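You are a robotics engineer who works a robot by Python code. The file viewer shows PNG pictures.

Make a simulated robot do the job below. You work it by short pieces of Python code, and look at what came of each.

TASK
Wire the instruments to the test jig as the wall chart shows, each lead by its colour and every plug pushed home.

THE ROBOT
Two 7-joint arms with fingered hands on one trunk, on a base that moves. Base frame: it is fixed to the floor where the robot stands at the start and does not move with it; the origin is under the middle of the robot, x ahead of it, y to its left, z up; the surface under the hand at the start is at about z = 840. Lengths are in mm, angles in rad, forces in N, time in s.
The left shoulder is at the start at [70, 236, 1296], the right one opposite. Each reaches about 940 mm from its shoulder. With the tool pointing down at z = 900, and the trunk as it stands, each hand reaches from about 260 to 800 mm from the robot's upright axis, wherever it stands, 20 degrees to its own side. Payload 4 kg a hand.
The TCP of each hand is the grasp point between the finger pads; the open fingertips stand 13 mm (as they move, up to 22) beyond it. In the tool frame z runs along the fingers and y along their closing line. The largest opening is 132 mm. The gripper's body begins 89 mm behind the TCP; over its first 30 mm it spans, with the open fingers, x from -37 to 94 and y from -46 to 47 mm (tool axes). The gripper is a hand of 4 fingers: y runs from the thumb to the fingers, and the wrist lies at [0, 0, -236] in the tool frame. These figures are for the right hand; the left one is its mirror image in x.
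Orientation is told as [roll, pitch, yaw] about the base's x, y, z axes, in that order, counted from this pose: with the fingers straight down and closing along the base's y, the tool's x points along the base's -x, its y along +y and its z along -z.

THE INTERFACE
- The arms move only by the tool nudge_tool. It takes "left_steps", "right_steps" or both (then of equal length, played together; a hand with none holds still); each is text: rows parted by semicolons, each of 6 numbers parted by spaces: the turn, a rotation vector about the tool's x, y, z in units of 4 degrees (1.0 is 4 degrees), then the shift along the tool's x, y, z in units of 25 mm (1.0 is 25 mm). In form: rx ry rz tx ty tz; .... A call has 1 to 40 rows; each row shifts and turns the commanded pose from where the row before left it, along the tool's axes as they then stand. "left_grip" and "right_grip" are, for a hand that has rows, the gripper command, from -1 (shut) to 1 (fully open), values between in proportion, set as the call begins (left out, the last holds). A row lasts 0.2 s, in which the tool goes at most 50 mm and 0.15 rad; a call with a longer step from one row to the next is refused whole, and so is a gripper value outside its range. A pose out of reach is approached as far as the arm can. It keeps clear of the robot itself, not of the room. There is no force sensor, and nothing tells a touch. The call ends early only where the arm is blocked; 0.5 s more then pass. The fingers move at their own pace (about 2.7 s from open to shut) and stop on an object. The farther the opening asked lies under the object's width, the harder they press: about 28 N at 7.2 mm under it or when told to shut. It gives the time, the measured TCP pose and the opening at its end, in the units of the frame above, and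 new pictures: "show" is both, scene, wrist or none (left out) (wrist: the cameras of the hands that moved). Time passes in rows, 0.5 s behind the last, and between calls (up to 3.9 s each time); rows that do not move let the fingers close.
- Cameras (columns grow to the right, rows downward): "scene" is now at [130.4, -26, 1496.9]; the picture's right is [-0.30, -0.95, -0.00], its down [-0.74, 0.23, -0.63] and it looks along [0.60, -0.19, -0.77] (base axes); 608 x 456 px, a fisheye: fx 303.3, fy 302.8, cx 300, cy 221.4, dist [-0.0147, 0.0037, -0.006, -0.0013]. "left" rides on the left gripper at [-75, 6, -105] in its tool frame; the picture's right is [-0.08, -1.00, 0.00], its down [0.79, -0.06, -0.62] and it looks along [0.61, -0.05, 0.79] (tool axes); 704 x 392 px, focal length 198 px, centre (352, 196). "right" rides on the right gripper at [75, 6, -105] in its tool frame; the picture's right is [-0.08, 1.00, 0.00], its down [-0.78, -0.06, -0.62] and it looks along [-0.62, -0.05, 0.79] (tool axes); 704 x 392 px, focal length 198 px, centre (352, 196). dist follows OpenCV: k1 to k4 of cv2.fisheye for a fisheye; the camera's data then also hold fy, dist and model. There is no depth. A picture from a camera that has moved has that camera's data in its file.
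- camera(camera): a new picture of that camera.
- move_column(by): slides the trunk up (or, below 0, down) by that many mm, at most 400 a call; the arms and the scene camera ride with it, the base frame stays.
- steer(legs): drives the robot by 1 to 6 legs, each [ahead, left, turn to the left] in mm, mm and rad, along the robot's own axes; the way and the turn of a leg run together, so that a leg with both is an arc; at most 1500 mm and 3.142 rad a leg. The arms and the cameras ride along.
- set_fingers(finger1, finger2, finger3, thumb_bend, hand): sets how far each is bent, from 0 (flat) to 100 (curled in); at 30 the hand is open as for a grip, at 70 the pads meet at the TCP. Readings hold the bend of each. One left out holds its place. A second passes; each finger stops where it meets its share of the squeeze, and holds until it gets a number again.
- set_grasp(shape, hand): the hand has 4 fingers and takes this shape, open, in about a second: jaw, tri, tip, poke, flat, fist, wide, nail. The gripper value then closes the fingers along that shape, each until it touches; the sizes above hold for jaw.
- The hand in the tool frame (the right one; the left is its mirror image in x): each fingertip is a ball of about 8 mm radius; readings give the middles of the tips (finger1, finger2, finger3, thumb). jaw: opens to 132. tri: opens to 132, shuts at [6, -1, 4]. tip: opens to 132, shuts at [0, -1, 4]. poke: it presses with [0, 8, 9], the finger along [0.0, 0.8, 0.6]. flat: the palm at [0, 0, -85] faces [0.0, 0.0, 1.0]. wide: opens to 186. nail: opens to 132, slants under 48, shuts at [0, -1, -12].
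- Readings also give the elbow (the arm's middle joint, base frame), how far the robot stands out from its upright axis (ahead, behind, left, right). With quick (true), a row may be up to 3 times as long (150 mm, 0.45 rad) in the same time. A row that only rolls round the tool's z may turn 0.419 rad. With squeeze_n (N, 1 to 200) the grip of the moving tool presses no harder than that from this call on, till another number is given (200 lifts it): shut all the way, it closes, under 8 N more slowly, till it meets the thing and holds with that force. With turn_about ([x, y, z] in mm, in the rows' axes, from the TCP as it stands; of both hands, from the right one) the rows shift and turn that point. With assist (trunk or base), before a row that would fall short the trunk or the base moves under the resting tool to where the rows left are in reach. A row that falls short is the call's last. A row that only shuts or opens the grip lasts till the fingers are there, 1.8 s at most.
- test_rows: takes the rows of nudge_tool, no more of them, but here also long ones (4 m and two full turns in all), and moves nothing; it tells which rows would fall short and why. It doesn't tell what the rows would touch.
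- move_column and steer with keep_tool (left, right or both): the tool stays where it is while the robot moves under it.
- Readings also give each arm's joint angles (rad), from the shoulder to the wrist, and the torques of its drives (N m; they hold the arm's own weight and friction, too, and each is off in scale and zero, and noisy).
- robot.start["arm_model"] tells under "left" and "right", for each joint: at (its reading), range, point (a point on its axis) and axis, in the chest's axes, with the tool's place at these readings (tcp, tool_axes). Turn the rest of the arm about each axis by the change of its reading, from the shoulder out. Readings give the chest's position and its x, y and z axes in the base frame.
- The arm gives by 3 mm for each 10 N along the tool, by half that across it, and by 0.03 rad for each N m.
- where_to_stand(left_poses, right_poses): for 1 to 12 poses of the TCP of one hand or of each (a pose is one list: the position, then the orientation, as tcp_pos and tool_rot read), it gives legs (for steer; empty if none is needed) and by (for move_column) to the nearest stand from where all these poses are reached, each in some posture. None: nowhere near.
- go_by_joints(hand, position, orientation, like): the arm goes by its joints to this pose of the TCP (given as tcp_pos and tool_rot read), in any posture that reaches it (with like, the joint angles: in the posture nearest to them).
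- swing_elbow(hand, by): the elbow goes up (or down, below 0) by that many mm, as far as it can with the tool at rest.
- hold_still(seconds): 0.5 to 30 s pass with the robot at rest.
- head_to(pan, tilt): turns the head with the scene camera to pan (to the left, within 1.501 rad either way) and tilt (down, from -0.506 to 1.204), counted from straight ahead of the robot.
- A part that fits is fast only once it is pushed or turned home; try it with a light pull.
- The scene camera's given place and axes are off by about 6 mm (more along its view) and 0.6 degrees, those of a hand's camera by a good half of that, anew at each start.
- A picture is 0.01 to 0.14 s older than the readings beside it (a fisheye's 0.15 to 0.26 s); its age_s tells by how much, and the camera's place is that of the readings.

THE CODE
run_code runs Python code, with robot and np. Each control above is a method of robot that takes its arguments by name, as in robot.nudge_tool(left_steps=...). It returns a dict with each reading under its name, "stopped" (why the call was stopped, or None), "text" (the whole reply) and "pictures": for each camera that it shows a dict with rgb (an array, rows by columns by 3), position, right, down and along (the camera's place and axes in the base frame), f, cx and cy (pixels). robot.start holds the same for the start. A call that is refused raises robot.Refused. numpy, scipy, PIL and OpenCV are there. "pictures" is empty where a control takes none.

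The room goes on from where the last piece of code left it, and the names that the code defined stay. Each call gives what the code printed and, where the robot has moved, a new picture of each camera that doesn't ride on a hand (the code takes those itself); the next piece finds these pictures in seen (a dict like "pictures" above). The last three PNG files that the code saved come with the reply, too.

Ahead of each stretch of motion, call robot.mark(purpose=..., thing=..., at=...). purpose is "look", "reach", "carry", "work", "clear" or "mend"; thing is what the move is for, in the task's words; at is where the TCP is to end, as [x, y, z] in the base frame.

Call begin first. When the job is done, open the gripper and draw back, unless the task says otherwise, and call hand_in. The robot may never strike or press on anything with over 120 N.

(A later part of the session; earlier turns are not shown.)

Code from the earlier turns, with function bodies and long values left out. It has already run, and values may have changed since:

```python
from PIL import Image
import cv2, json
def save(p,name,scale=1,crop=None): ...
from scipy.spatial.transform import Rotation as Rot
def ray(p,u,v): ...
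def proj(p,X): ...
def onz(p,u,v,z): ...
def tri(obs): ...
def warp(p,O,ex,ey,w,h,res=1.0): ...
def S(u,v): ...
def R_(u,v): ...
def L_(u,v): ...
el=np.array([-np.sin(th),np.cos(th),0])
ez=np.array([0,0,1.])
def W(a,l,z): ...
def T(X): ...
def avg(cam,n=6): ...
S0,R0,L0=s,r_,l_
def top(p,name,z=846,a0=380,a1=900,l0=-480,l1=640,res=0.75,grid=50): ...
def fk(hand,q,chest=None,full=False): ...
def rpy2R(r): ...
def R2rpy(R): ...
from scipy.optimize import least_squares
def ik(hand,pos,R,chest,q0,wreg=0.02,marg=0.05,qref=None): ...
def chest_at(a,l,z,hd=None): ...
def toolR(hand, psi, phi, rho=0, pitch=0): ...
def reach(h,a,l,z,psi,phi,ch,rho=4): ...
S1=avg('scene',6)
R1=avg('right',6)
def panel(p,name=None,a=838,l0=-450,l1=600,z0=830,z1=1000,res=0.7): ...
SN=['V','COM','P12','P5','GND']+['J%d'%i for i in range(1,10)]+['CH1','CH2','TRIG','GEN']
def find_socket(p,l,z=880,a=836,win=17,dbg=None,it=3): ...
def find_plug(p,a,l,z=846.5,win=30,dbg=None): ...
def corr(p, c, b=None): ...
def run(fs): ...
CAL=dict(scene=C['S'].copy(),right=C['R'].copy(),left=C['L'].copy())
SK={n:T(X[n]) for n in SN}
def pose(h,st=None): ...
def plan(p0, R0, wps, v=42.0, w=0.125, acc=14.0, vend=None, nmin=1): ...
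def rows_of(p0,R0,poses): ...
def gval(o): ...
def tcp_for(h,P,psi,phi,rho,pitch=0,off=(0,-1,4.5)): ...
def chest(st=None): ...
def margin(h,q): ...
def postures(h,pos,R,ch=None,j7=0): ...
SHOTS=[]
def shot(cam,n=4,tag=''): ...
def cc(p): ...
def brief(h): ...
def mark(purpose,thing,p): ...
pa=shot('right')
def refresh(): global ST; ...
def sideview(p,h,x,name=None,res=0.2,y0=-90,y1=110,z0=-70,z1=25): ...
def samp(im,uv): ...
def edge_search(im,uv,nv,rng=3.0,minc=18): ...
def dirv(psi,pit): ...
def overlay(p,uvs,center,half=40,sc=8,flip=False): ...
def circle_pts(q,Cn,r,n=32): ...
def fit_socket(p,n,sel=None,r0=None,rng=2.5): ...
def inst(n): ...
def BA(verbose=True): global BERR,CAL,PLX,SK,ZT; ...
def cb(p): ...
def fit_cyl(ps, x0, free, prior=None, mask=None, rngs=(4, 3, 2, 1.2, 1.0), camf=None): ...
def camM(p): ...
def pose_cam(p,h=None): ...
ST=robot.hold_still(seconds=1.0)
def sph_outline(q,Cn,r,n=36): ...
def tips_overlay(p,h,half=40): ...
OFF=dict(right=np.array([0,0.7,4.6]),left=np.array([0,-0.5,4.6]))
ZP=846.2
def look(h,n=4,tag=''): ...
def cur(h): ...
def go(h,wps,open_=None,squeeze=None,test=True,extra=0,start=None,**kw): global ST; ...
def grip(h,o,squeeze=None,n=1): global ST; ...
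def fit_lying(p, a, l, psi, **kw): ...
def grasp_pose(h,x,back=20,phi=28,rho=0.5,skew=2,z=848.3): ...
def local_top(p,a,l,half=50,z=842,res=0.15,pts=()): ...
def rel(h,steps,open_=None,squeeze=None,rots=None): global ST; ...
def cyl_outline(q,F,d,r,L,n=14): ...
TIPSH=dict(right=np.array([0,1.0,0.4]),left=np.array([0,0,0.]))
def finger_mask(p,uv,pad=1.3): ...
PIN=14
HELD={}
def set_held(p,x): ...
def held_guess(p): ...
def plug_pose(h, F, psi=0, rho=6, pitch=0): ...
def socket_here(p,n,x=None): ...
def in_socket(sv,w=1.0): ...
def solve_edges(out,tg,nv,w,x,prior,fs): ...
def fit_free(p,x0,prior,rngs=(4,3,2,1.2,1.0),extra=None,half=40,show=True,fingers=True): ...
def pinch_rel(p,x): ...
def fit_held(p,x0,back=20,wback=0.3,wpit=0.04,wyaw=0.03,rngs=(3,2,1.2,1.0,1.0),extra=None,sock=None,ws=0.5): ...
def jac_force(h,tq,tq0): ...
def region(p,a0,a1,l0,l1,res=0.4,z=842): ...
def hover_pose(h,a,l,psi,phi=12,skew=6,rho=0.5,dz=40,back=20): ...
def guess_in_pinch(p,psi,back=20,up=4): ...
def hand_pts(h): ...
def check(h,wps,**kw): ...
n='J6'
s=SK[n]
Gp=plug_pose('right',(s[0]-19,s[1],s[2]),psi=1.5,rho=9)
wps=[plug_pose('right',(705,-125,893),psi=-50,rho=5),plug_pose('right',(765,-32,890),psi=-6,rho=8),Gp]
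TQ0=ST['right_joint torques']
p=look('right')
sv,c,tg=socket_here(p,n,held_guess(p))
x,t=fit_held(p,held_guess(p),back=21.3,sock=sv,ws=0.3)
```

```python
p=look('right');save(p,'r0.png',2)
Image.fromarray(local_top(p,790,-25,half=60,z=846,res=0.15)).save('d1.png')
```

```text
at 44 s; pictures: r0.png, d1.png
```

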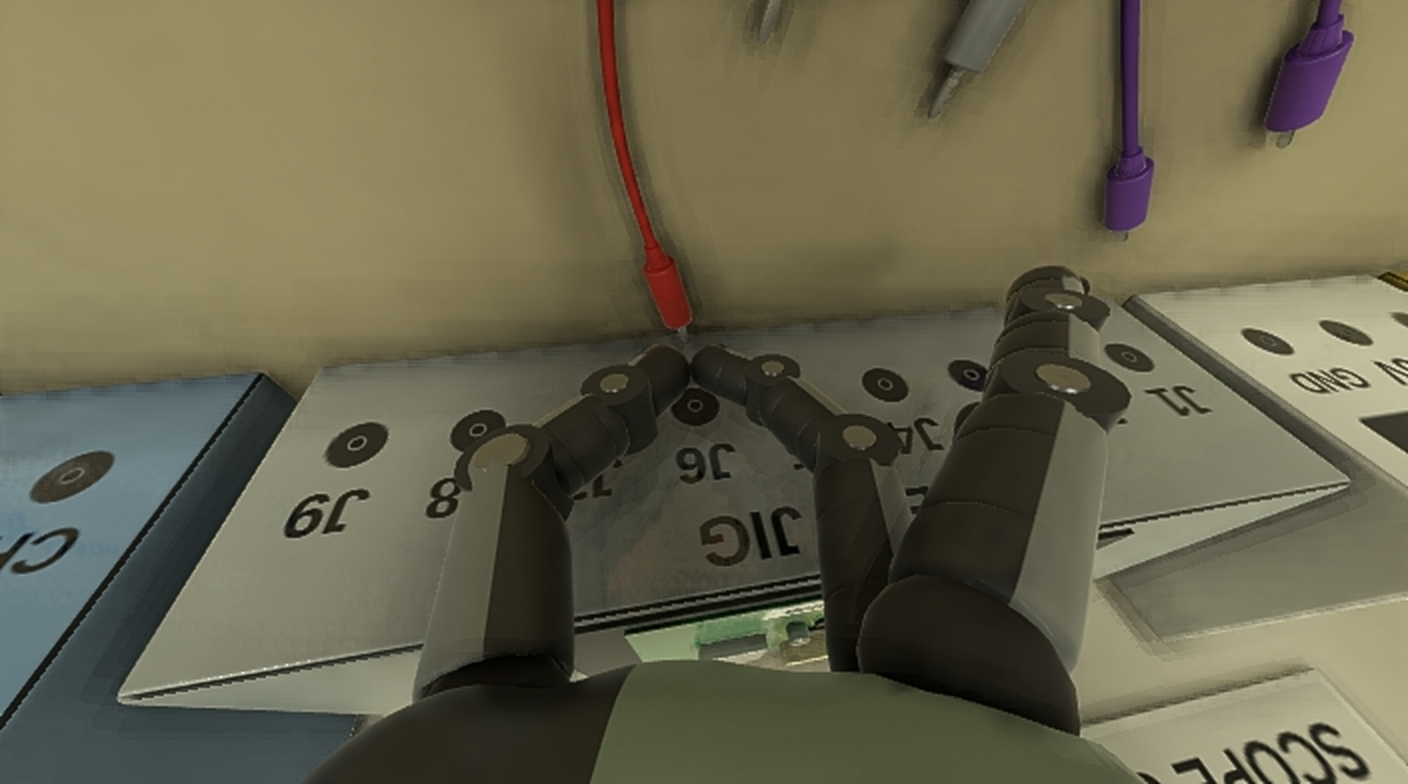

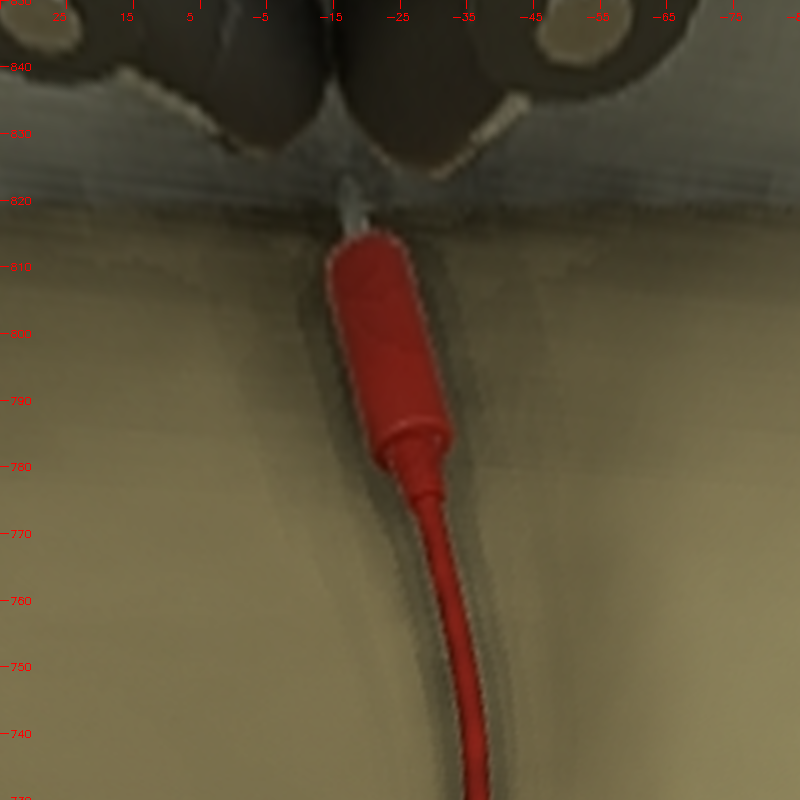

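```python
XL,t=fit_lying(p,796,-23.4,14)
H=tcp_for('right',(785,-26,872),19,10,0.5,off=(0,0.7,-12))
mark('mend','red lead, plug for J6',H[0])
ST=robot.set_grasp(shape='nail',hand='right');print(ST['right_fingertips'],ST['right_bend'])
HELD.pop('right',None)
check('right',[H])
```

```text
lying [809.93 -19.76 846.2   14.67] res 0.14
[[23.5, 102.3, -11.6], [0.0, 70.1, 7.2], [-22.8, 102.4, -12.4], [0.8, -70.6, 5.9]] [1.0, 32.0, 1.0, 32.0]
  clearance panel 4.9 (4, 3) of 5 bench 4.6
at 45 s; pictures: scene
```

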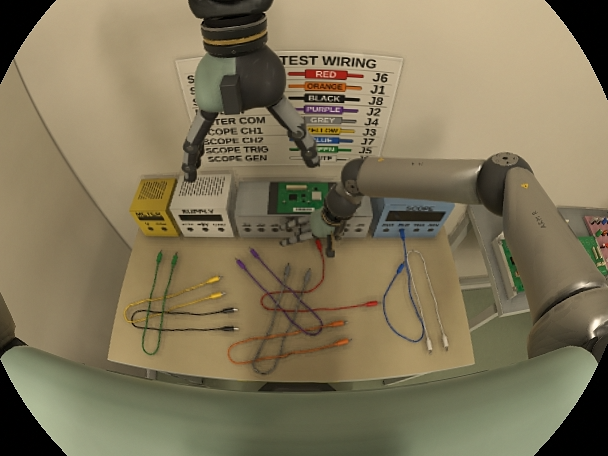

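```python
H=tcp_for('right',(785,-26,888),19,10,0.5,off=(0,0.7,-12))
go('right',[H],open_=26,squeeze=200,v=6,acc=2,w=0.02,extra=3)
print(ST['right_fingertips'],ST['right_bend'])
p=look('right');save(p,'r0.png',2)
Image.fromarray(np.vstack([sideview(p,'right',0),sideview(p,'right',9)])).save('sv.png')
Image.fromarray(tips_overlay(p,'right',50)).save('d1.png')
```

```text
right t=49.8 stop None tcp [788.3 -23.8 876.4] open 26.1 q [ 1.34  0.22 -2.07  1.22 -0.83 -0.15  0.71] chestz 1442.7
  rows 20 err [-0.3  0.3 -0.4] [ 0.002  -0.0006  0.0016] tips [[-0.3, 19.6, -10.6], [-0.2, -23.1, -12.9]]
[[23.2, 98.8, -8.8], [-0.3, 19.6, -10.6], [-22.4, 102.3, -12.6], [-0.2, -23.1, -12.9]] [4.0, 68.0, 1.0, 50.0]
at 50 s; pictures: scene, r0.png, sv.png, d1.png
```

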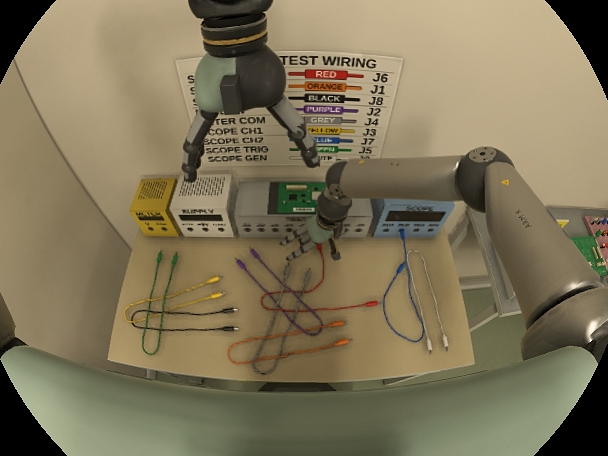

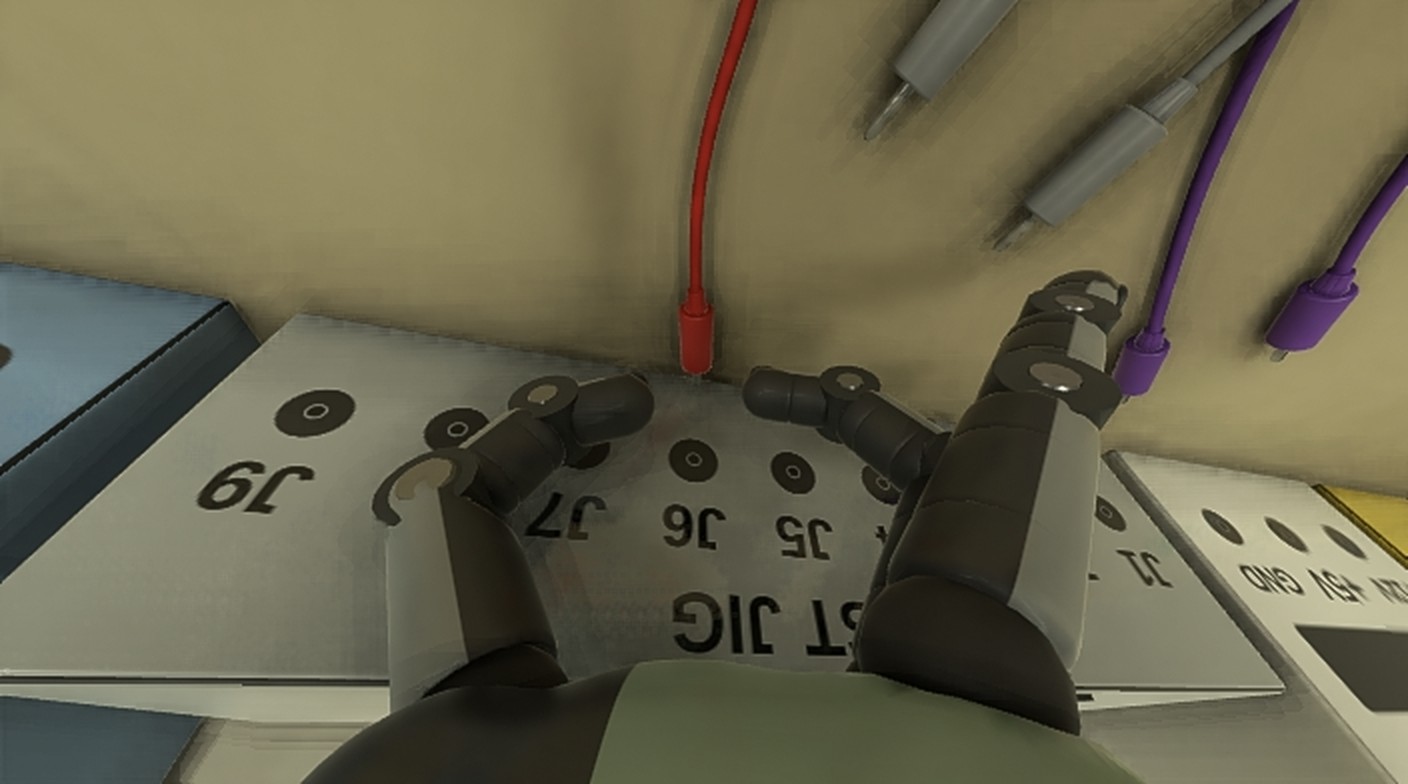

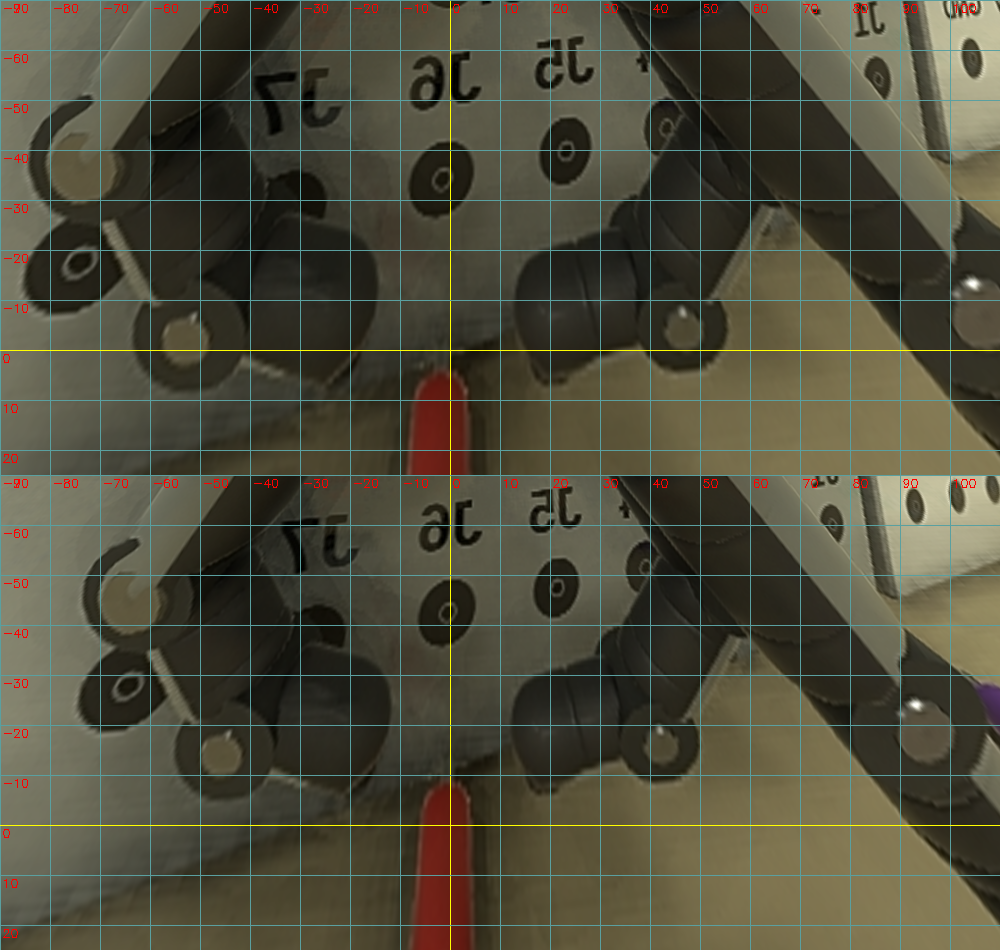

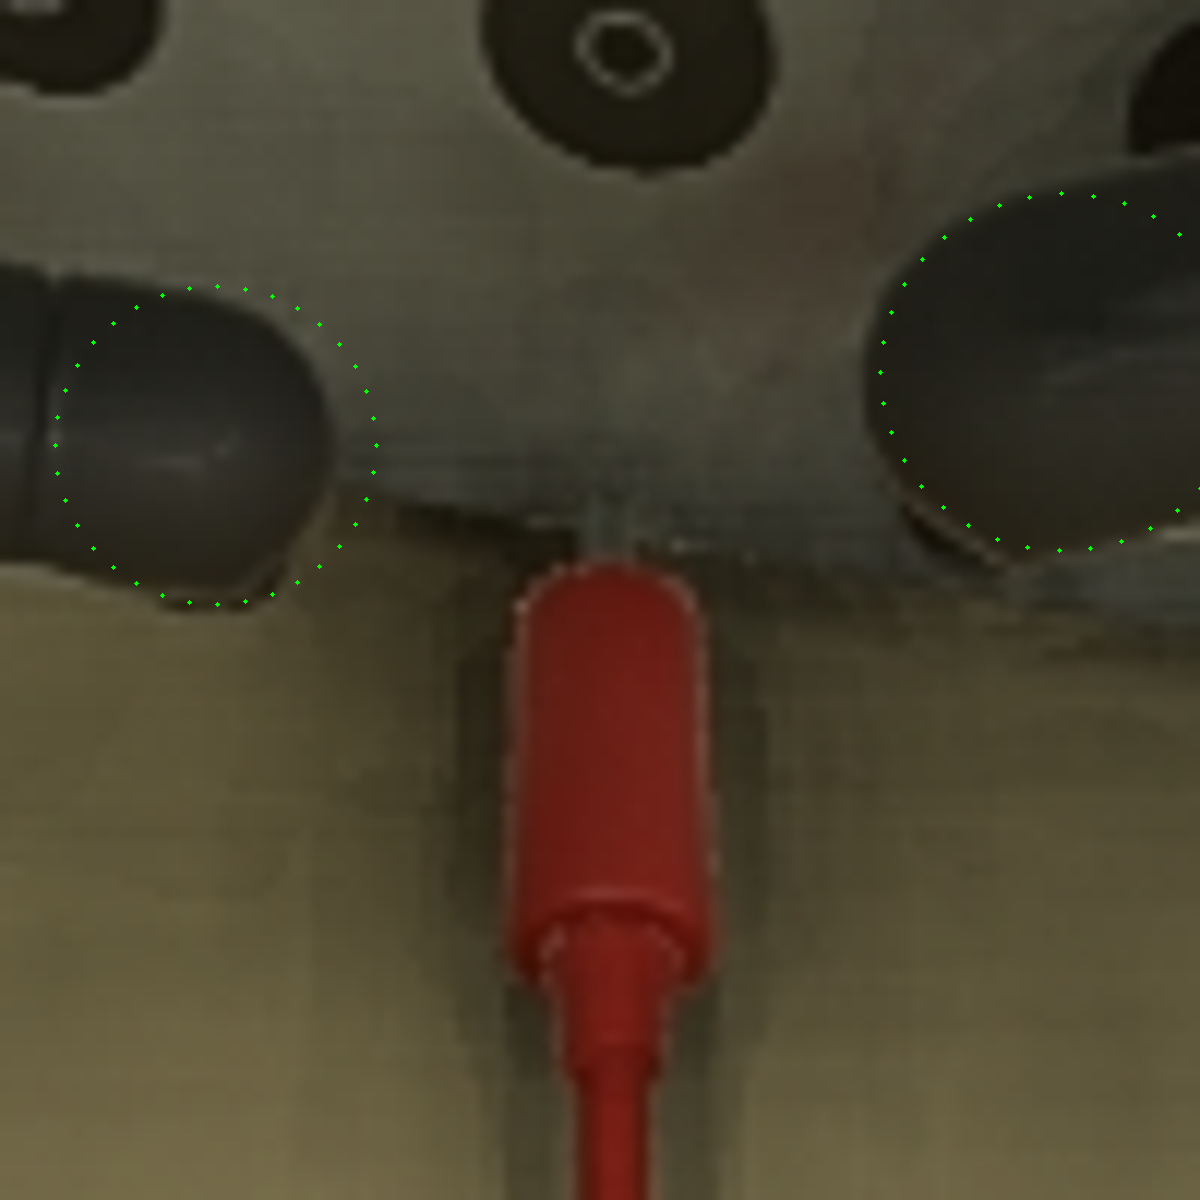

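```python
def handplane(p,st,h,y,res=0.3):
    P_,R=pose(h,st);q=corr(p,CAL['scene']);x0,x1,z0,z1=-80,120,-260,20
    im=warp(q,P_+R@np.array([x0,y,z0]),R[:,0],R[:,2],x1-x0,z1-z0,res).copy()
    for xx in range(x0,x1,20):
        cv2.line(im,(int((xx-x0)/res),0),(int((xx-x0)/res),im.shape[0]),(255,255,0) if xx==0 else (90,160,160),1);cv2.putText(im,str(xx),(int((xx-x0)/res)+2,12),0,.4,(255,0,0),1)
    for z in range(z0,z1,20):
        cv2.line(im,(0,int((z-z0)/res)),(im.shape[1],int((z-z0)/res)),(90,160,160),1);cv2.putText(im,str(z),(2,int((z-z0)/res)+12),0,.4,(255,0,0),1)
    return im
st1=dict(right_tcp_pos=[415.0,-545.4,1255.6],right_tool_rot=[0.002,0.003,-0.359])
Image.fromarray(np.hstack([handplane(S0,robot.start,'right',0),handplane(S1,st1,'right',0),handplane(S1,st1,'right',30)])).save('d1.png')
im=np.vstack([warp(corr(q,CAL[q['cam']]),W(824.3,580,1020),-el,-ez,1020,190,0.6) for q in(S1,R1,pa)]).copy()
for k in range(3):
    for z in range(840,1020,20):
        y=int(k*316+(1020-z)/0.6);cv2.line(im,(0,y),(30,y),(255,0,0),1);cv2.line(im,(1670,y),(1700,y),(255,0,0),1);cv2.putText(im,str(z),(32,y+4),0,.4,(255,0,0),1)
Image.fromarray(im).save('d2.png')
```

```text
at 50 s; pictures: d1.png, d2.png
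```

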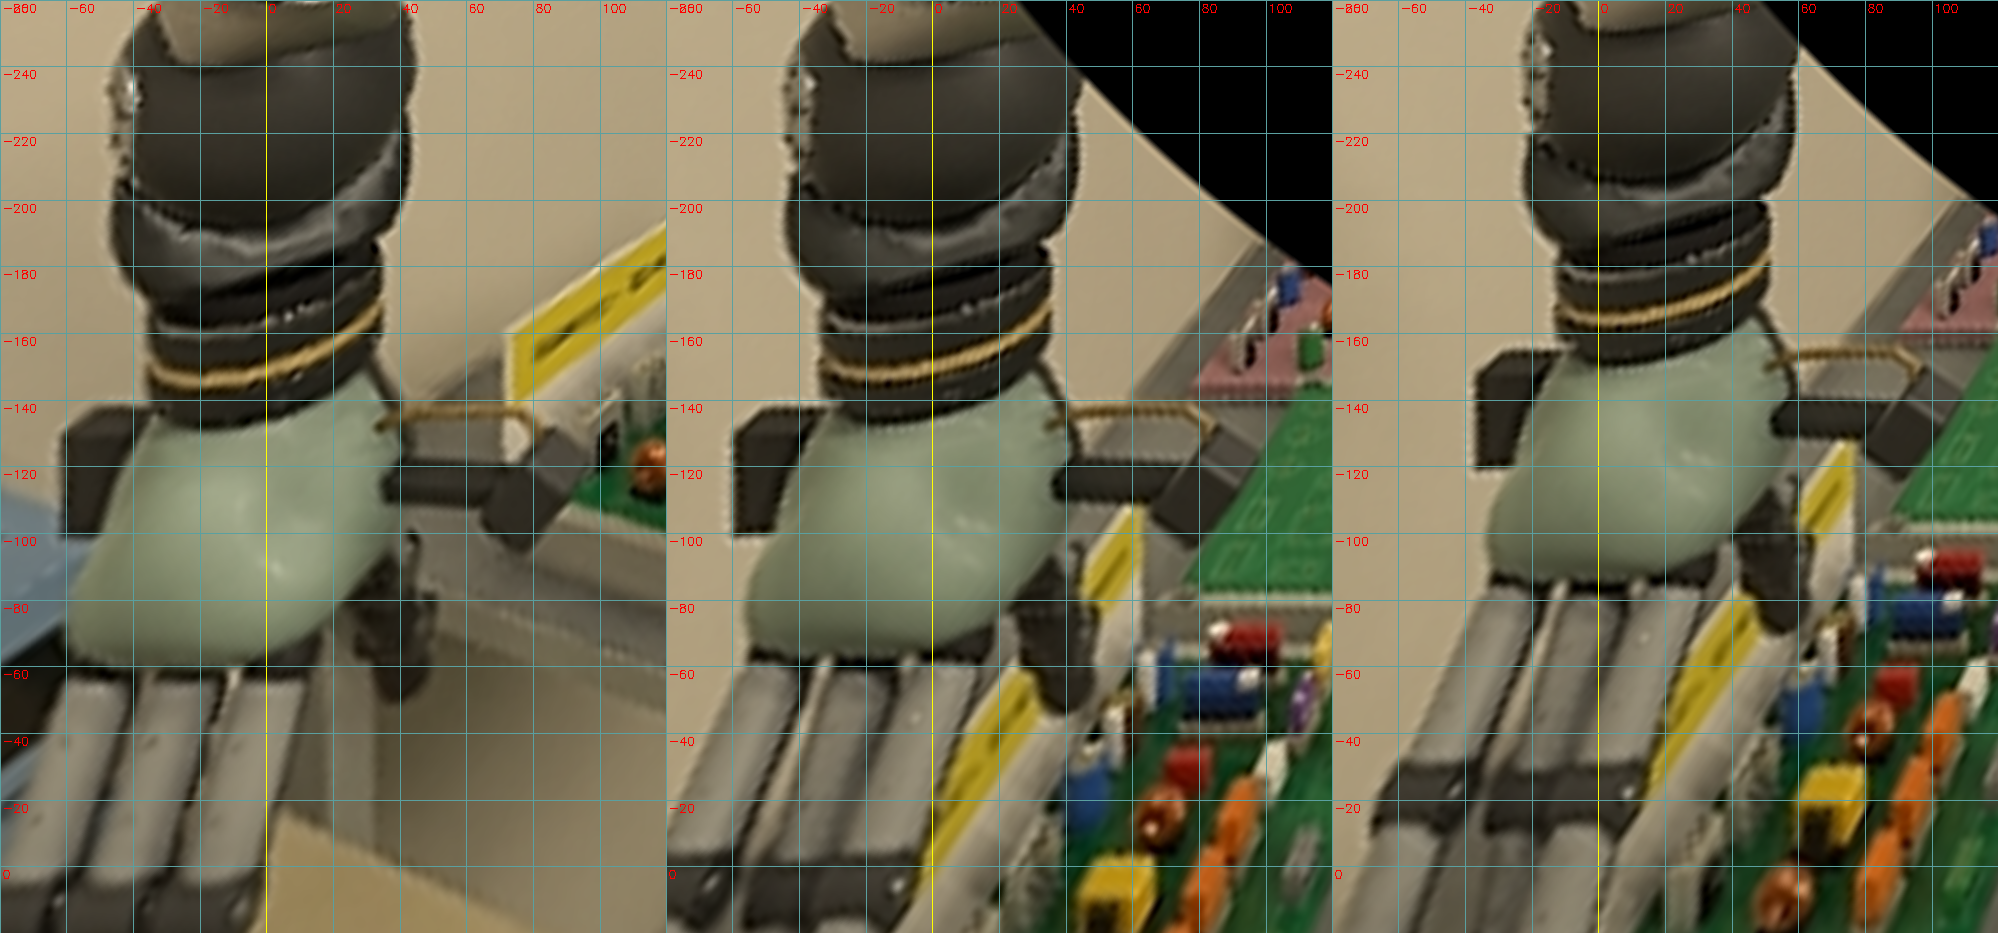

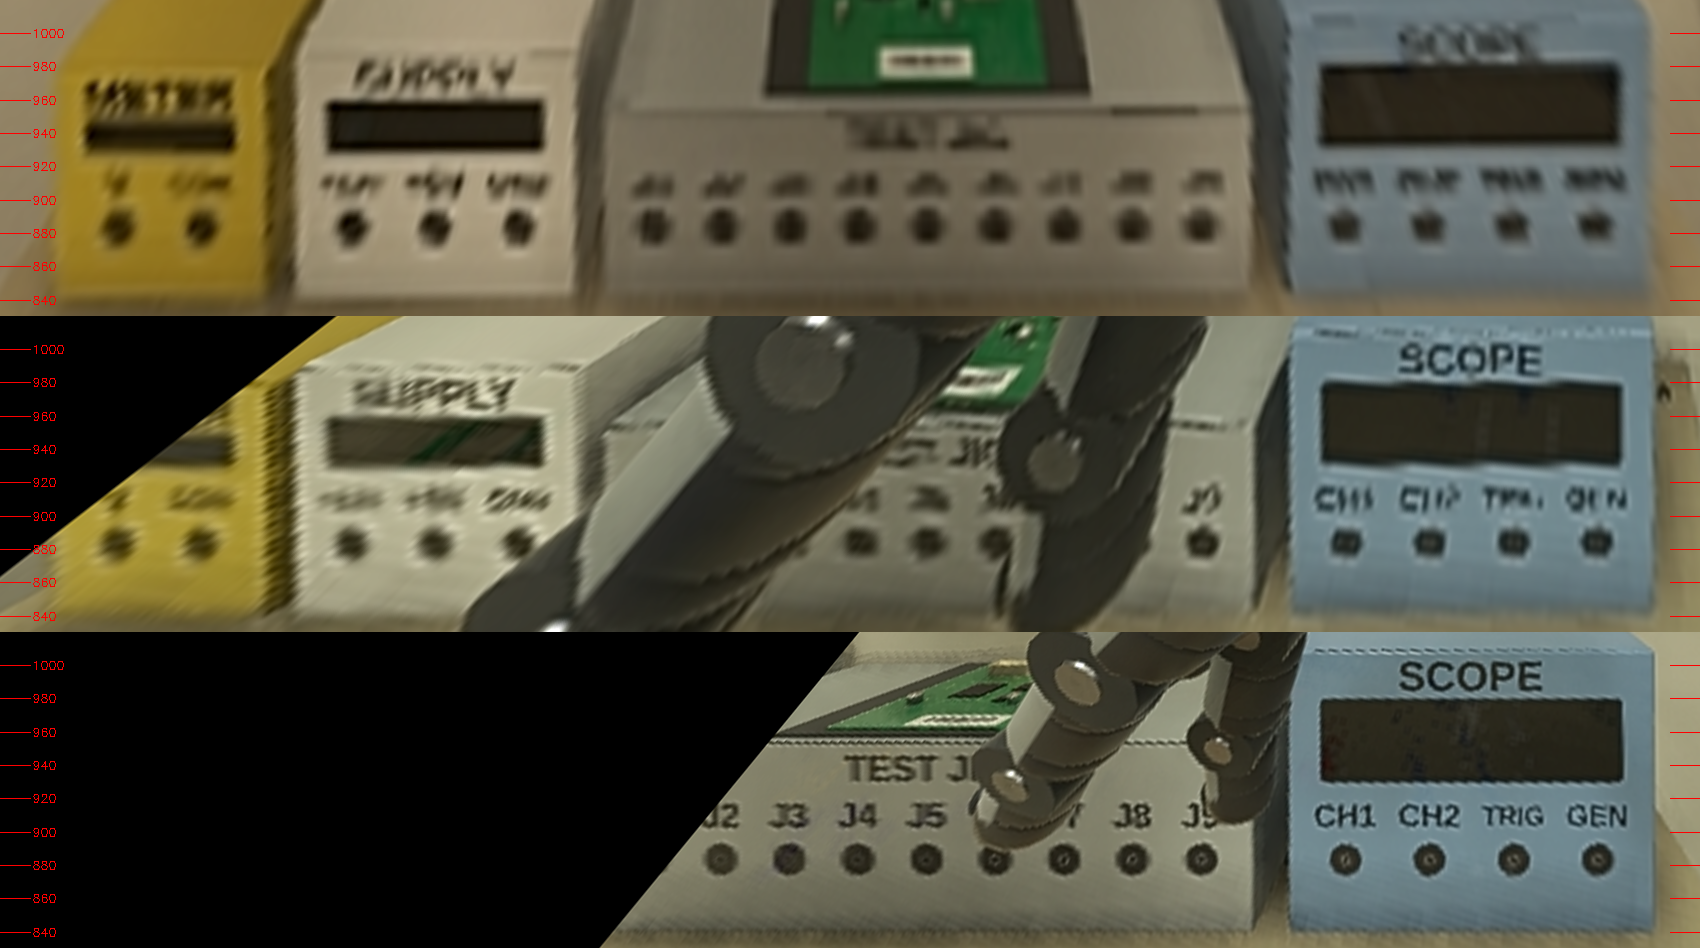

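```python
OFF['right']=np.array([0,0.0,-11.7])
FDV=dict(nail=(np.array([0,22,-5.]),np.array([0,-22,-2.])),tip=(np.array([0,17,-14.]),np.array([0,-11,-18.])))
def finger_mask(p,uv,pad=1.3):
    h=p['cam'];P_,R=pose_cam(p);q=cc(p);ft=np.array(p['st'][h+'_fingertips'])+TIPSH[h];free=np.ones(len(uv),bool);dv=FDV[p['st'][h+'_shape']]
    for c,r,d in[(ft[1],7.6,dv[0]),(ft[3],9,dv[1])]:
        for s in np.linspace(0,1,6):
            Cn=P_+R@(c+s*d);D=np.linalg.norm(Cn-q['position'])
            free&=np.linalg.norm(uv-proj(q,Cn),axis=1)>q['f']*r/D+pad
    return free
def hand_pts(h):
    ft=np.array(ST[h+'_fingertips']);m=1 if h=='right' else -1
    pts=[(f,8.5) for f in ft]+[(np.array([m*x,y,z]),r) for x,y,z,r in[(23,70,-48,11),(-23,70,-48,11),(23,92,-25,10),(-23,92,-25,10),(80,6,-102,16),(-28,30,-92,11),(-26,-20,-105,11),(0,0,-160,36),(0,0,-220,45)]]
    pts+=[(ft[3]+[0,-22,-2],10),(ft[3]+[0,-42,-32],12),(ft[1]+[0,22,-5],8.5),(ft[1]+[0,40,-32],10)]
    if h in HELD: pts.append((HELD[h][0]+PIN*HELD[h][1],0))
    return pts
XL,t=fit_lying(p,796,-23.4,14)
G=grasp_pose('right',XL,back=20.5,phi=8,rho=3,skew=5.5,z=847.8)
wps=[(G[0]+12*ez,G[1]),G];check('right',wps,v=16,acc=7)
TQ0=ST['right_joint torques']
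go('right',wps,v=16,acc=7,open_=22)
print(jac_force('right',ST['right_joint torques'],TQ0))
p1=look('right');x,t1=fit_free(p1,XL,lambda y:np.array([(y[2]-ZP)*.3,y[4]*1.0]),half=30);print(pinch_rel(p1,x),ST['right_fingertips'])
Image.fromarray(t1).save('d1.png')
```

```text
lying [809.37 -19.76 846.2   15.15] res 0.17
  clearance panel 3.0 (3, 10) of 5 bench -1.6
right t=51.1 stop None tcp [792.7 -23.1 838.3] open 21.7 q [ 1.27  0.15 -2.12  1.03 -0.76 -0.02  0.62] chestz 1442.1
  rows 5 err [ 1.6 -0.5  1.2] [-0.0011 -0.0024  0.0006] tips [[0.5, 19.0, -10.4], [1.0, -19.7, -13.4]]
(array([ 1.7,  1.4, -3.6]), array([ 0.26, -0.83, -0.72, -0.52, -0.5 ,  0.25,  0.05]), array([ 7.3,  4.4, -6.2]), array([-1.54,  1.88,  0.21]))
plug [808.51, -20.57, 848.08, 14.81, -0.05] tip [822.  -17.  848.1] res 0.30 med 0.17 n 56
[18.90338654  0.63552883  0.64257247] [[23.2, 98.8, -8.8], [0.5, 19.0, -10.4], [-23.2, 98.7, -7.4], [1.0, -19.7, -13.4]]
at 51 s; pictures: scene, d1.png
```

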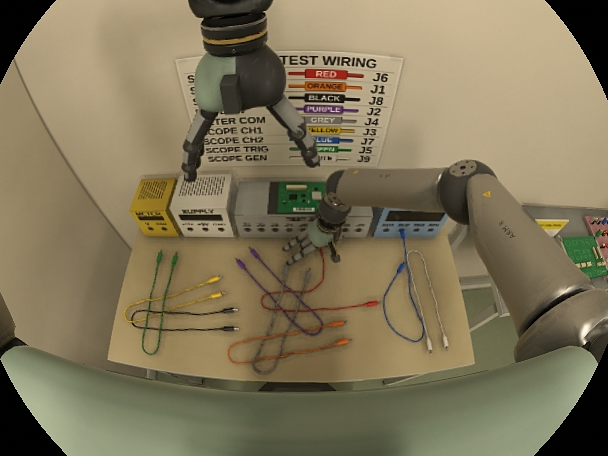

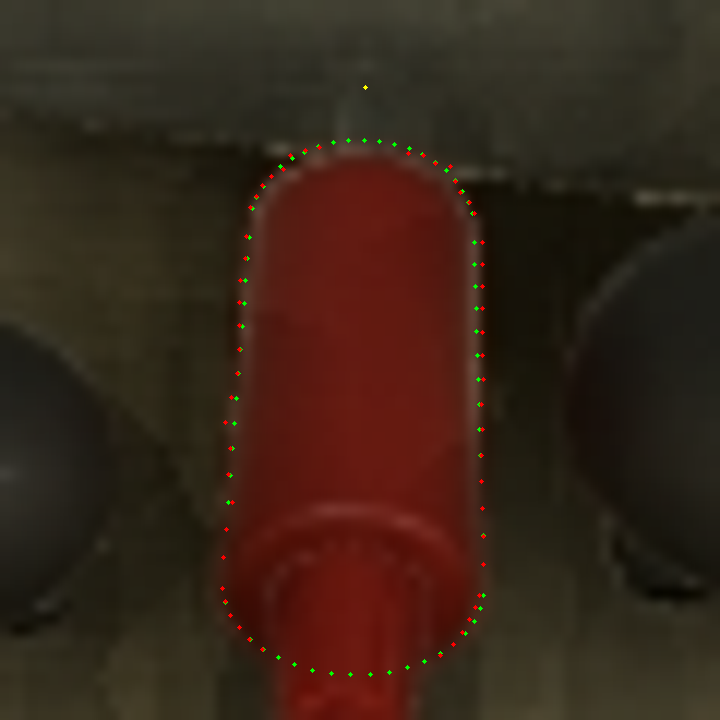

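```python
x,t1=fit_free(p1,XL,lambda y:np.array([(y[2]-ZP)*3,y[4]*1.0]),half=30);print(pinch_rel(p1,x));BACK=pinch_rel(p1,x)[0]
rel('right',[(0,0,0)]*5,open_=0,squeeze=5);print(ST['right_fingertips'],ST['right_bend'])
p1=look('right');x1,t1=fit_free(p1,x,lambda y:np.array([(y[2]-ZP)*1,y[4]*1.0]),half=30);print(pinch_rel(p1,x1))
mark('carry','red lead, plug for J6',cur('right')[0]+W(-6,0,20))
rel('right',[(0,0,4),(-2,0,8),(-4,0,8)]);print(ST['right_fingertips'],ST['right_bend'])
p=look('right');x,t=fit_held(p,guess_in_pinch(p,15,BACK,2.5),back=BACK,wback=1,rngs=(4,3,2,1.2,1));Image.fromarray(np.hstack([t1,t])).save('d1.png')
```

```text
plug [810.57, -20.47, 846.23, 13.39, 0.03] tip [824.2 -17.2 846.2] res 0.54 med 0.20 n 56
[20.93646983  0.6466472   2.51764664]
right t=53.4 stop None tcp [790.4 -21.2 838.4] open 8.4 q [ 1.27  0.15 -2.12  1.03 -0.76 -0.02  0.62] chestz 1442.1
  asked [0. 0. 0.] moved [0.  1.8 0. ] turned [ 0.31  0.14 -0.12] tips [[0.0, 11.1, -11.4], [0.7, -14.9, -13.3]] tq [20.93, -0.8, 4.83, -2.02, -0.14, -0.47, -0.16]
[[22.3, 93.6, -4.8], [0.0, 11.1, -11.4], [-22.7, 91.9, -2.5], [0.7, -14.9, -13.3]] [10.0, 73.0, 12.0, 56.0]
plug [810.07, -18.14, 846.09, 18.29, -0.04] tip [823.4 -13.7 846.1] res 0.21 med 0.09 n 38
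[20.08824414  0.17707548  3.12093331]
right t=54.4 stop None tcp [785.5 -22.7 857. ] open 8.4 q [ 1.3   0.19 -2.1   1.13 -0.8  -0.06  0.65] chestz 1442.1
  asked [-6.  0. 20.] moved [-7.6 -1.7 18.8] turned [-0.39 -0.27  0.04] tips [[0.0, 11.1, -11.4], [0.7, -14.9, -13.3]] tq [21.35, -2.75, 6.25, -1.44, 0.11, 0.06, -0.07]
[[23.4, 88.5, -1.4], [0.0, 11.1, -11.4], [-22.7, 91.9, -2.5], [0.7, -14.9, -13.3]] [15.0, 73.0, 12.0, 56.0]
plug [803.37, -20.14, 863.81, 16.88, -0.98] tip [816.8 -16.1 863.6] res 0.39 med 0.15 n 37
  pinch back, side, up [21.   0.4  3.9]
at 54 s; pictures: scene, d1.png
```

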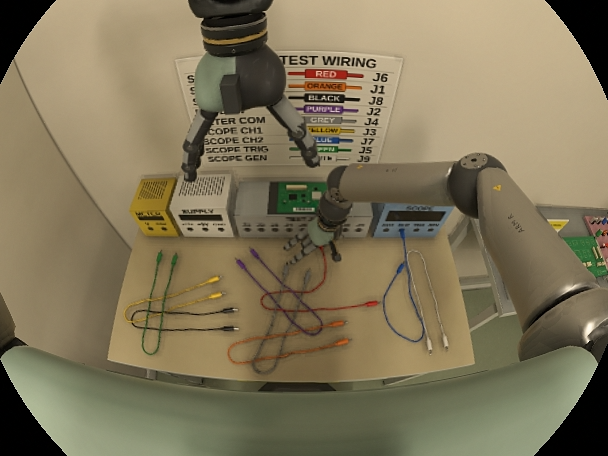

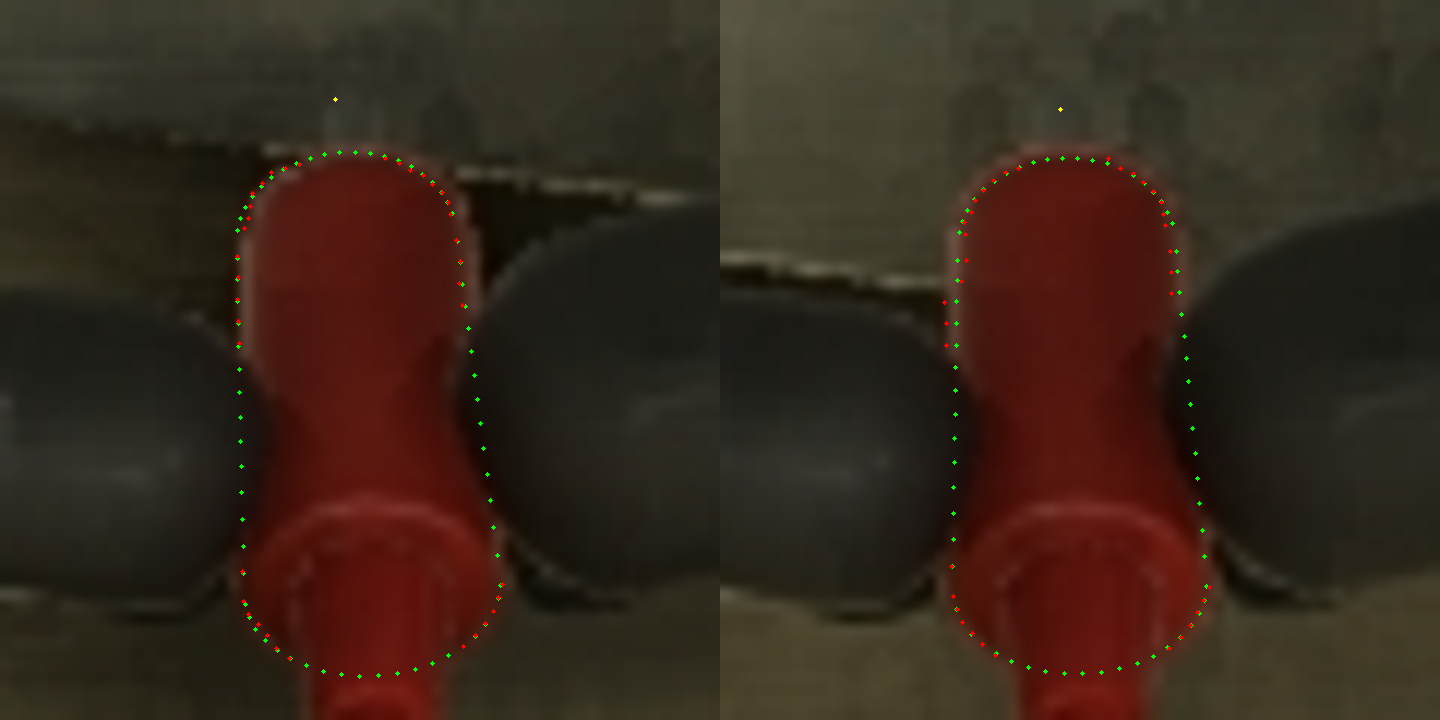

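```python
set_held(p,x);n='J6';s=SK[n]
Gp=plug_pose('right',(s[0]-20,s[1]-1,s[2]),psi=2.5,rho=6)
wps=[Gp];check('right',wps)
mark('carry','red lead, plug for J6',Gp[0])
go('right',wps,v=20,w=0.09,acc=8)
def align(h,n,back,name='d1.png',**kw):
    p=look(h);x,t=fit_held(p,held_guess(p),back=back,wback=1,**kw);sv,c,tg=socket_here(p,n,x)
    e=T(W(*x[:3])+PIN*dirv(x[3],x[4]))-sv
    print('tip - socket',np.round(e,2),ST[h+'_fingertips'],ST[h+'_bend'])
    q=cc(p);d=dirv(x[3],x[4])
    t2=overlay(p,[(tg,(255,0,0)),(c,(0,255,0)),(proj(q,W(*x[:3])+PIN*d),(255,255,0))],proj(q,W(*x[:3])+8*d),20,18,True)
    t2=np.clip(t2.astype(float)*1.8,0,255).astype(np.uint8)
    Image.fromarray(np.hstack([t,t2])).save(name);set_held(p,x);return p,x,sv,e
p,x,sv,e=align('right',n,BACK)
```

```text
clearance panel 5.9 (4, 17) of 5 bench 12.7
right t=55.9 stop None tcp [785.7 -15.6 877.7] open 8.4 q [ 1.3   0.25 -1.99  1.22 -0.84 -0.15  0.88] chestz 1442.1
  rows 5 err [ 0.2  0.  -0.1] [0.0038 0.0062 0.0042] tips [[0.0, 11.1, -11.4], [0.7, -14.9, -13.3]]
plug [804.86, -17.9, 885.38, 3.75, 4.05] tip [818.8 -17.  886.4] res 0.33 med 0.21 n 38
  pinch back, side, up [20.9  0.3  4.1]
socket J6 offset from map [-1.07 -1.4 ] ok 1.00 n 24
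tip - socket [-5.62  1.57  3.6 ] [[23.4, 88.5, -1.4], [0.0, 11.1, -11.4], [-22.7, 91.9, -2.5], [0.7, -14.9, -13.3]] [16.0, 73.0, 12.0, 56.0]
at 56 s; pictures: scene, d1.png
```

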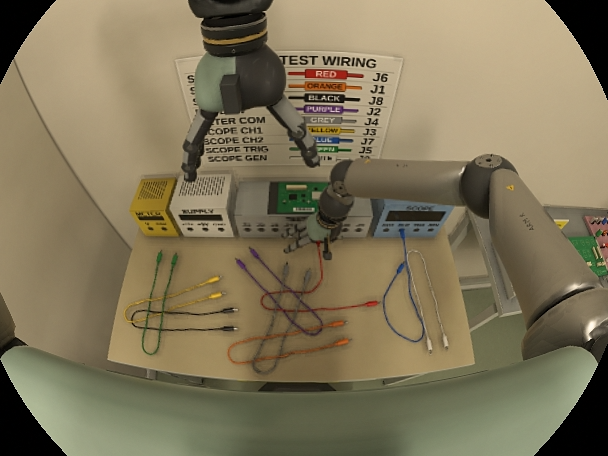

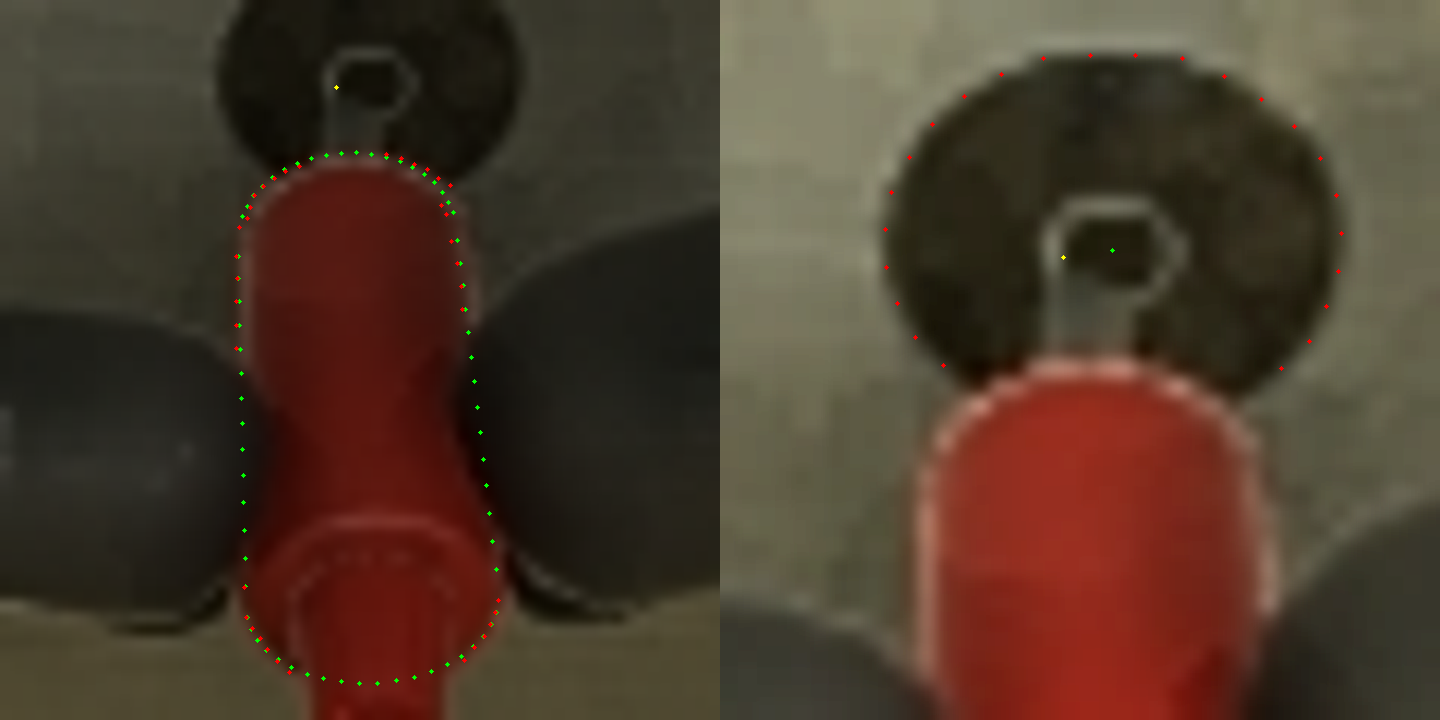

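```python
def localize(p,skip=(),verbose=True):
    q0=cc(p);im=p['rgb'].astype(float);b=np.zeros(6);h=p['cam']
    def cam(b):
        q=dict(q0);Rb=Rot.from_rotvec(b[3:]).as_matrix();q['position']=q0['position']+b[:3]
        for k in('right','down','along'):q[k]=Rb@q0[k]
        return q
    good=[]
    for n in SN:
        if n in skip: continue
        c=proj(q0,W(*SK[n]));dz=(W(*SK[n])-q0['position'])@q0['along']
        if dz<40 or not(12<c[0]<692 and 12<c[1]<380) or dz>420:continue
        uv,nv=circle_pts(q0,W(*SK[n]),9.55)
        if np.ptp(uv[:,1])<7:continue
        # must look like a dark disc on a lighter panel
        sg=np.sign(((uv-c)*nv).sum(1))[:,None];ins=samp(im,c+(uv-c)*0.72).sum(1);outs=samp(im,c+(uv-c)*1.35).sum(1)
        sel=(outs>ins*1.3+15)
        if sel.mean()<0.45:continue
        cuv,y,ok,tg=fit_socket(p,n,sel.astype(float),r0=9.55,rng=3)
        if ok>0.75 and len(tg)>=14:good.append((n,cuv,0.08 if len(tg)>26 else 0.15))
    if good:
        f=lambda b:np.r_[np.concatenate([(proj(cam(b),W(*SK[n]))-uv)/s for n,uv,s in good]),b[:3]/0.8,b[3:]/0.002]
        r=least_squares(f,b,loss='soft_l1',f_scale=2);b=r.x
        if verbose:print('loc',[g[0] for g in good],np.round(T(b[:3]),2),np.round(T(b[3:]),4),'rms %.2f'%np.sqrt(np.mean(r.fun[:-6]**2)))
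    elif verbose:print('loc none')
    p['good']=good;return b
for q in SHOTS:
    if q['cam']=='right':print(q['id'],end=' ');q['b']=localize(q)
```

```text
0 loc ['J2', 'J3', 'J4', 'J5', 'J6', 'J7', 'J8', 'J9', 'CH1', 'CH2', 'TRIG', 'GEN'] [ 0.6   0.21 -0.08] [-0.0008 -0.0006  0.0001] rms 0.73
1 loc ['J6', 'J7', 'CH2', 'TRIG', 'GEN'] [ 1.12 -1.06 -0.43] [ 0.0004  0.0002 -0.0013] rms 0.28
2 loc ['J6', 'J7', 'CH2', 'TRIG', 'GEN'] [ 1.13 -1.06 -0.43] [ 0.0004  0.0002 -0.0012] rms 0.28
3 loc ['J6', 'J7', 'J8', 'CH1', 'TRIG', 'GEN'] [ 1.19 -1.09 -0.41] [ 0.0004  0.0002 -0.0011] rms 0.31
4 loc ['J6', 'J7', 'CH2', 'TRIG', 'GEN'] [ 1.23 -1.07 -0.46] [ 0.0004  0.0002 -0.0012] rms 0.28
5 loc ['J6', 'J7', 'J8', 'CH2', 'TRIG', 'GEN'] [ 0.93 -0.4  -0.61] [ 0.0014  0.0008 -0.0018] rms 0.47
6 loc ['J6', 'J7', 'J8', 'CH2', 'TRIG', 'GEN'] [ 0.93 -0.4  -0.61] [ 0.0014  0.0008 -0.0018] rms 0.46
7 loc ['J7', 'J8', 'CH2', 'TRIG', 'GEN'] [-0.73 -0.22  0.12] [-0.0003 -0.0001 -0.0008] rms 0.22
8 loc ['J7', 'J8', 'CH2', 'TRIG', 'GEN'] [ 0.21 -0.66 -0.23] [-0.0007  0.0003 -0.002 ] rms 0.33
9 loc ['J6', 'J7', 'J8', 'CH2', 'TRIG', 'GEN'] [-0.82 -0.62 -0.31] [-0.0003  0.0007 -0.0025] rms 0.31
10 loc ['J5', 'J6', 'J7', 'J9', 'CH2', 'GEN'] [-0.54 -0.58 -0.12] [-0.0011  0.0003 -0.0002] rms 0.57
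11 loc ['J5', 'J6', 'J7', 'J8', 'CH1', 'TRIG', 'GEN'] [ 0.97 -1.69 -0.3 ] [-0.0002 -0.      0.0001] rms 0.36
12 loc ['J5', 'J6', 'J7', 'J8', 'CH1', 'TRIG', 'GEN'] [ 0.97 -1.68 -0.3 ] [-0.0002 -0.      0.0001] rms 0.34
14 loc ['J5', 'J6', 'J7', 'J9', 'CH2', 'GEN'] [ 0.82 -1.41 -0.25] [-0.0008 -0.0001 -0.0007] rms 0.74
15 loc ['J5', 'J6', 'J7', 'J9', 'CH2', 'GEN'] [ 0.35 -0.21 -0.61] [-0.0003  0.0004 -0.0001] rms 0.81
16 loc ['J5', 'J6', 'J7', 'J8', 'CH2', 'GEN'] [ 0.37  0.06 -0.41] [-0.0005  0.0002 -0.0015] rms 0.36
17 loc ['J5', 'J6', 'J7', 'J8', 'CH2', 'GEN'] [ 0.05 -0.6   0.11] [ 0.     -0.0001 -0.0014] rms 0.49
19 loc ['J6', 'J7', 'J8', 'CH2', 'GEN'] [ 0.24 -1.24  0.34] [-0.0013 -0.0004 -0.0022] rms 0.43
20 loc ['J5', 'J6', 'J7', 'J8', 'GEN'] [ 0.66 -1.39 -1.  ] [ 0.0011  0.0005 -0.0006] rms 0.38
21 loc ['J5', 'J6', 'J7', 'J8', 'GEN'] [ 0.33 -0.4  -1.34] [-0.0007  0.0008 -0.0026] rms 0.62
22 loc ['J8', 'J9'] [ 0.8  -0.59 -0.17] [ 0.0011 -0.0003 -0.0006] rms 0.67
23 loc ['J9'] [-0.27 -0.53 -0.02] [-0.0002  0.0001 -0.0007] rms 0.02
24 loc ['J9'] [ 0.14 -0.18  0.77] [-0.0004 -0.0008 -0.0001] rms 0.03
25 loc ['J9'] [0.22 0.4  0.05] [ 0.0002 -0.0002  0.0005] rms 0.02
26 loc ['P5', 'GND', 'J1', 'J4', 'J6', 'J9', 'CH1'] [ 1.07  0.26 -0.99] [-0.0008  0.0002 -0.0001] rms 1.44
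27 loc ['P5', 'GND', 'J1', 'J3', 'J4', 'J6', 'J8', 'J9', 'CH1'] [ 0.95  0.68 -0.13] [ 0.     -0.0004 -0.0009] rms 1.39
28 loc ['P5', 'GND', 'J1', 'J3', 'J4', 'J6', 'J8', 'J9', 'CH1'] [ 0.95  0.68 -0.13] [ 0.     -0.0004 -0.0009] rms 1.40
29 loc ['P5', 'GND', 'J1', 'J4', 'J5', 'J6', 'J7', 'J8', 'J9'] [ 1.42  0.77 -0.24] [ 0.0008 -0.0003 -0.0011] rms 0.80
30 loc ['P5', 'GND', 'J1', 'J5', 'J6', 'J7', 'J8', 'J9'] [ 1.15  0.84 -0.84] [ 0.0001  0.0003 -0.0015] rms 1.18
31 loc ['P5', 'GND', 'J1', 'J5', 'J6', 'J7', 'J8', 'J9'] [ 0.18 -0.32 -0.2 ] [0.0006 0.0001 0.0002] rms 1.32
32 loc ['P12', 'P5', 'GND', 'J1', 'J5', 'J6', 'J7', 'J9'] [ 0.96  0.82 -0.76] [ 0.0013  0.0003 -0.0011] rms 1.33
33 loc ['GND', 'J1', 'J5', 'J6', 'J7', 'J9', 'CH1'] [1.24 1.61 0.39] [-0.001  -0.0007 -0.0023] rms 1.56
at 56 s; pictures: none, as the robot has not moved
```

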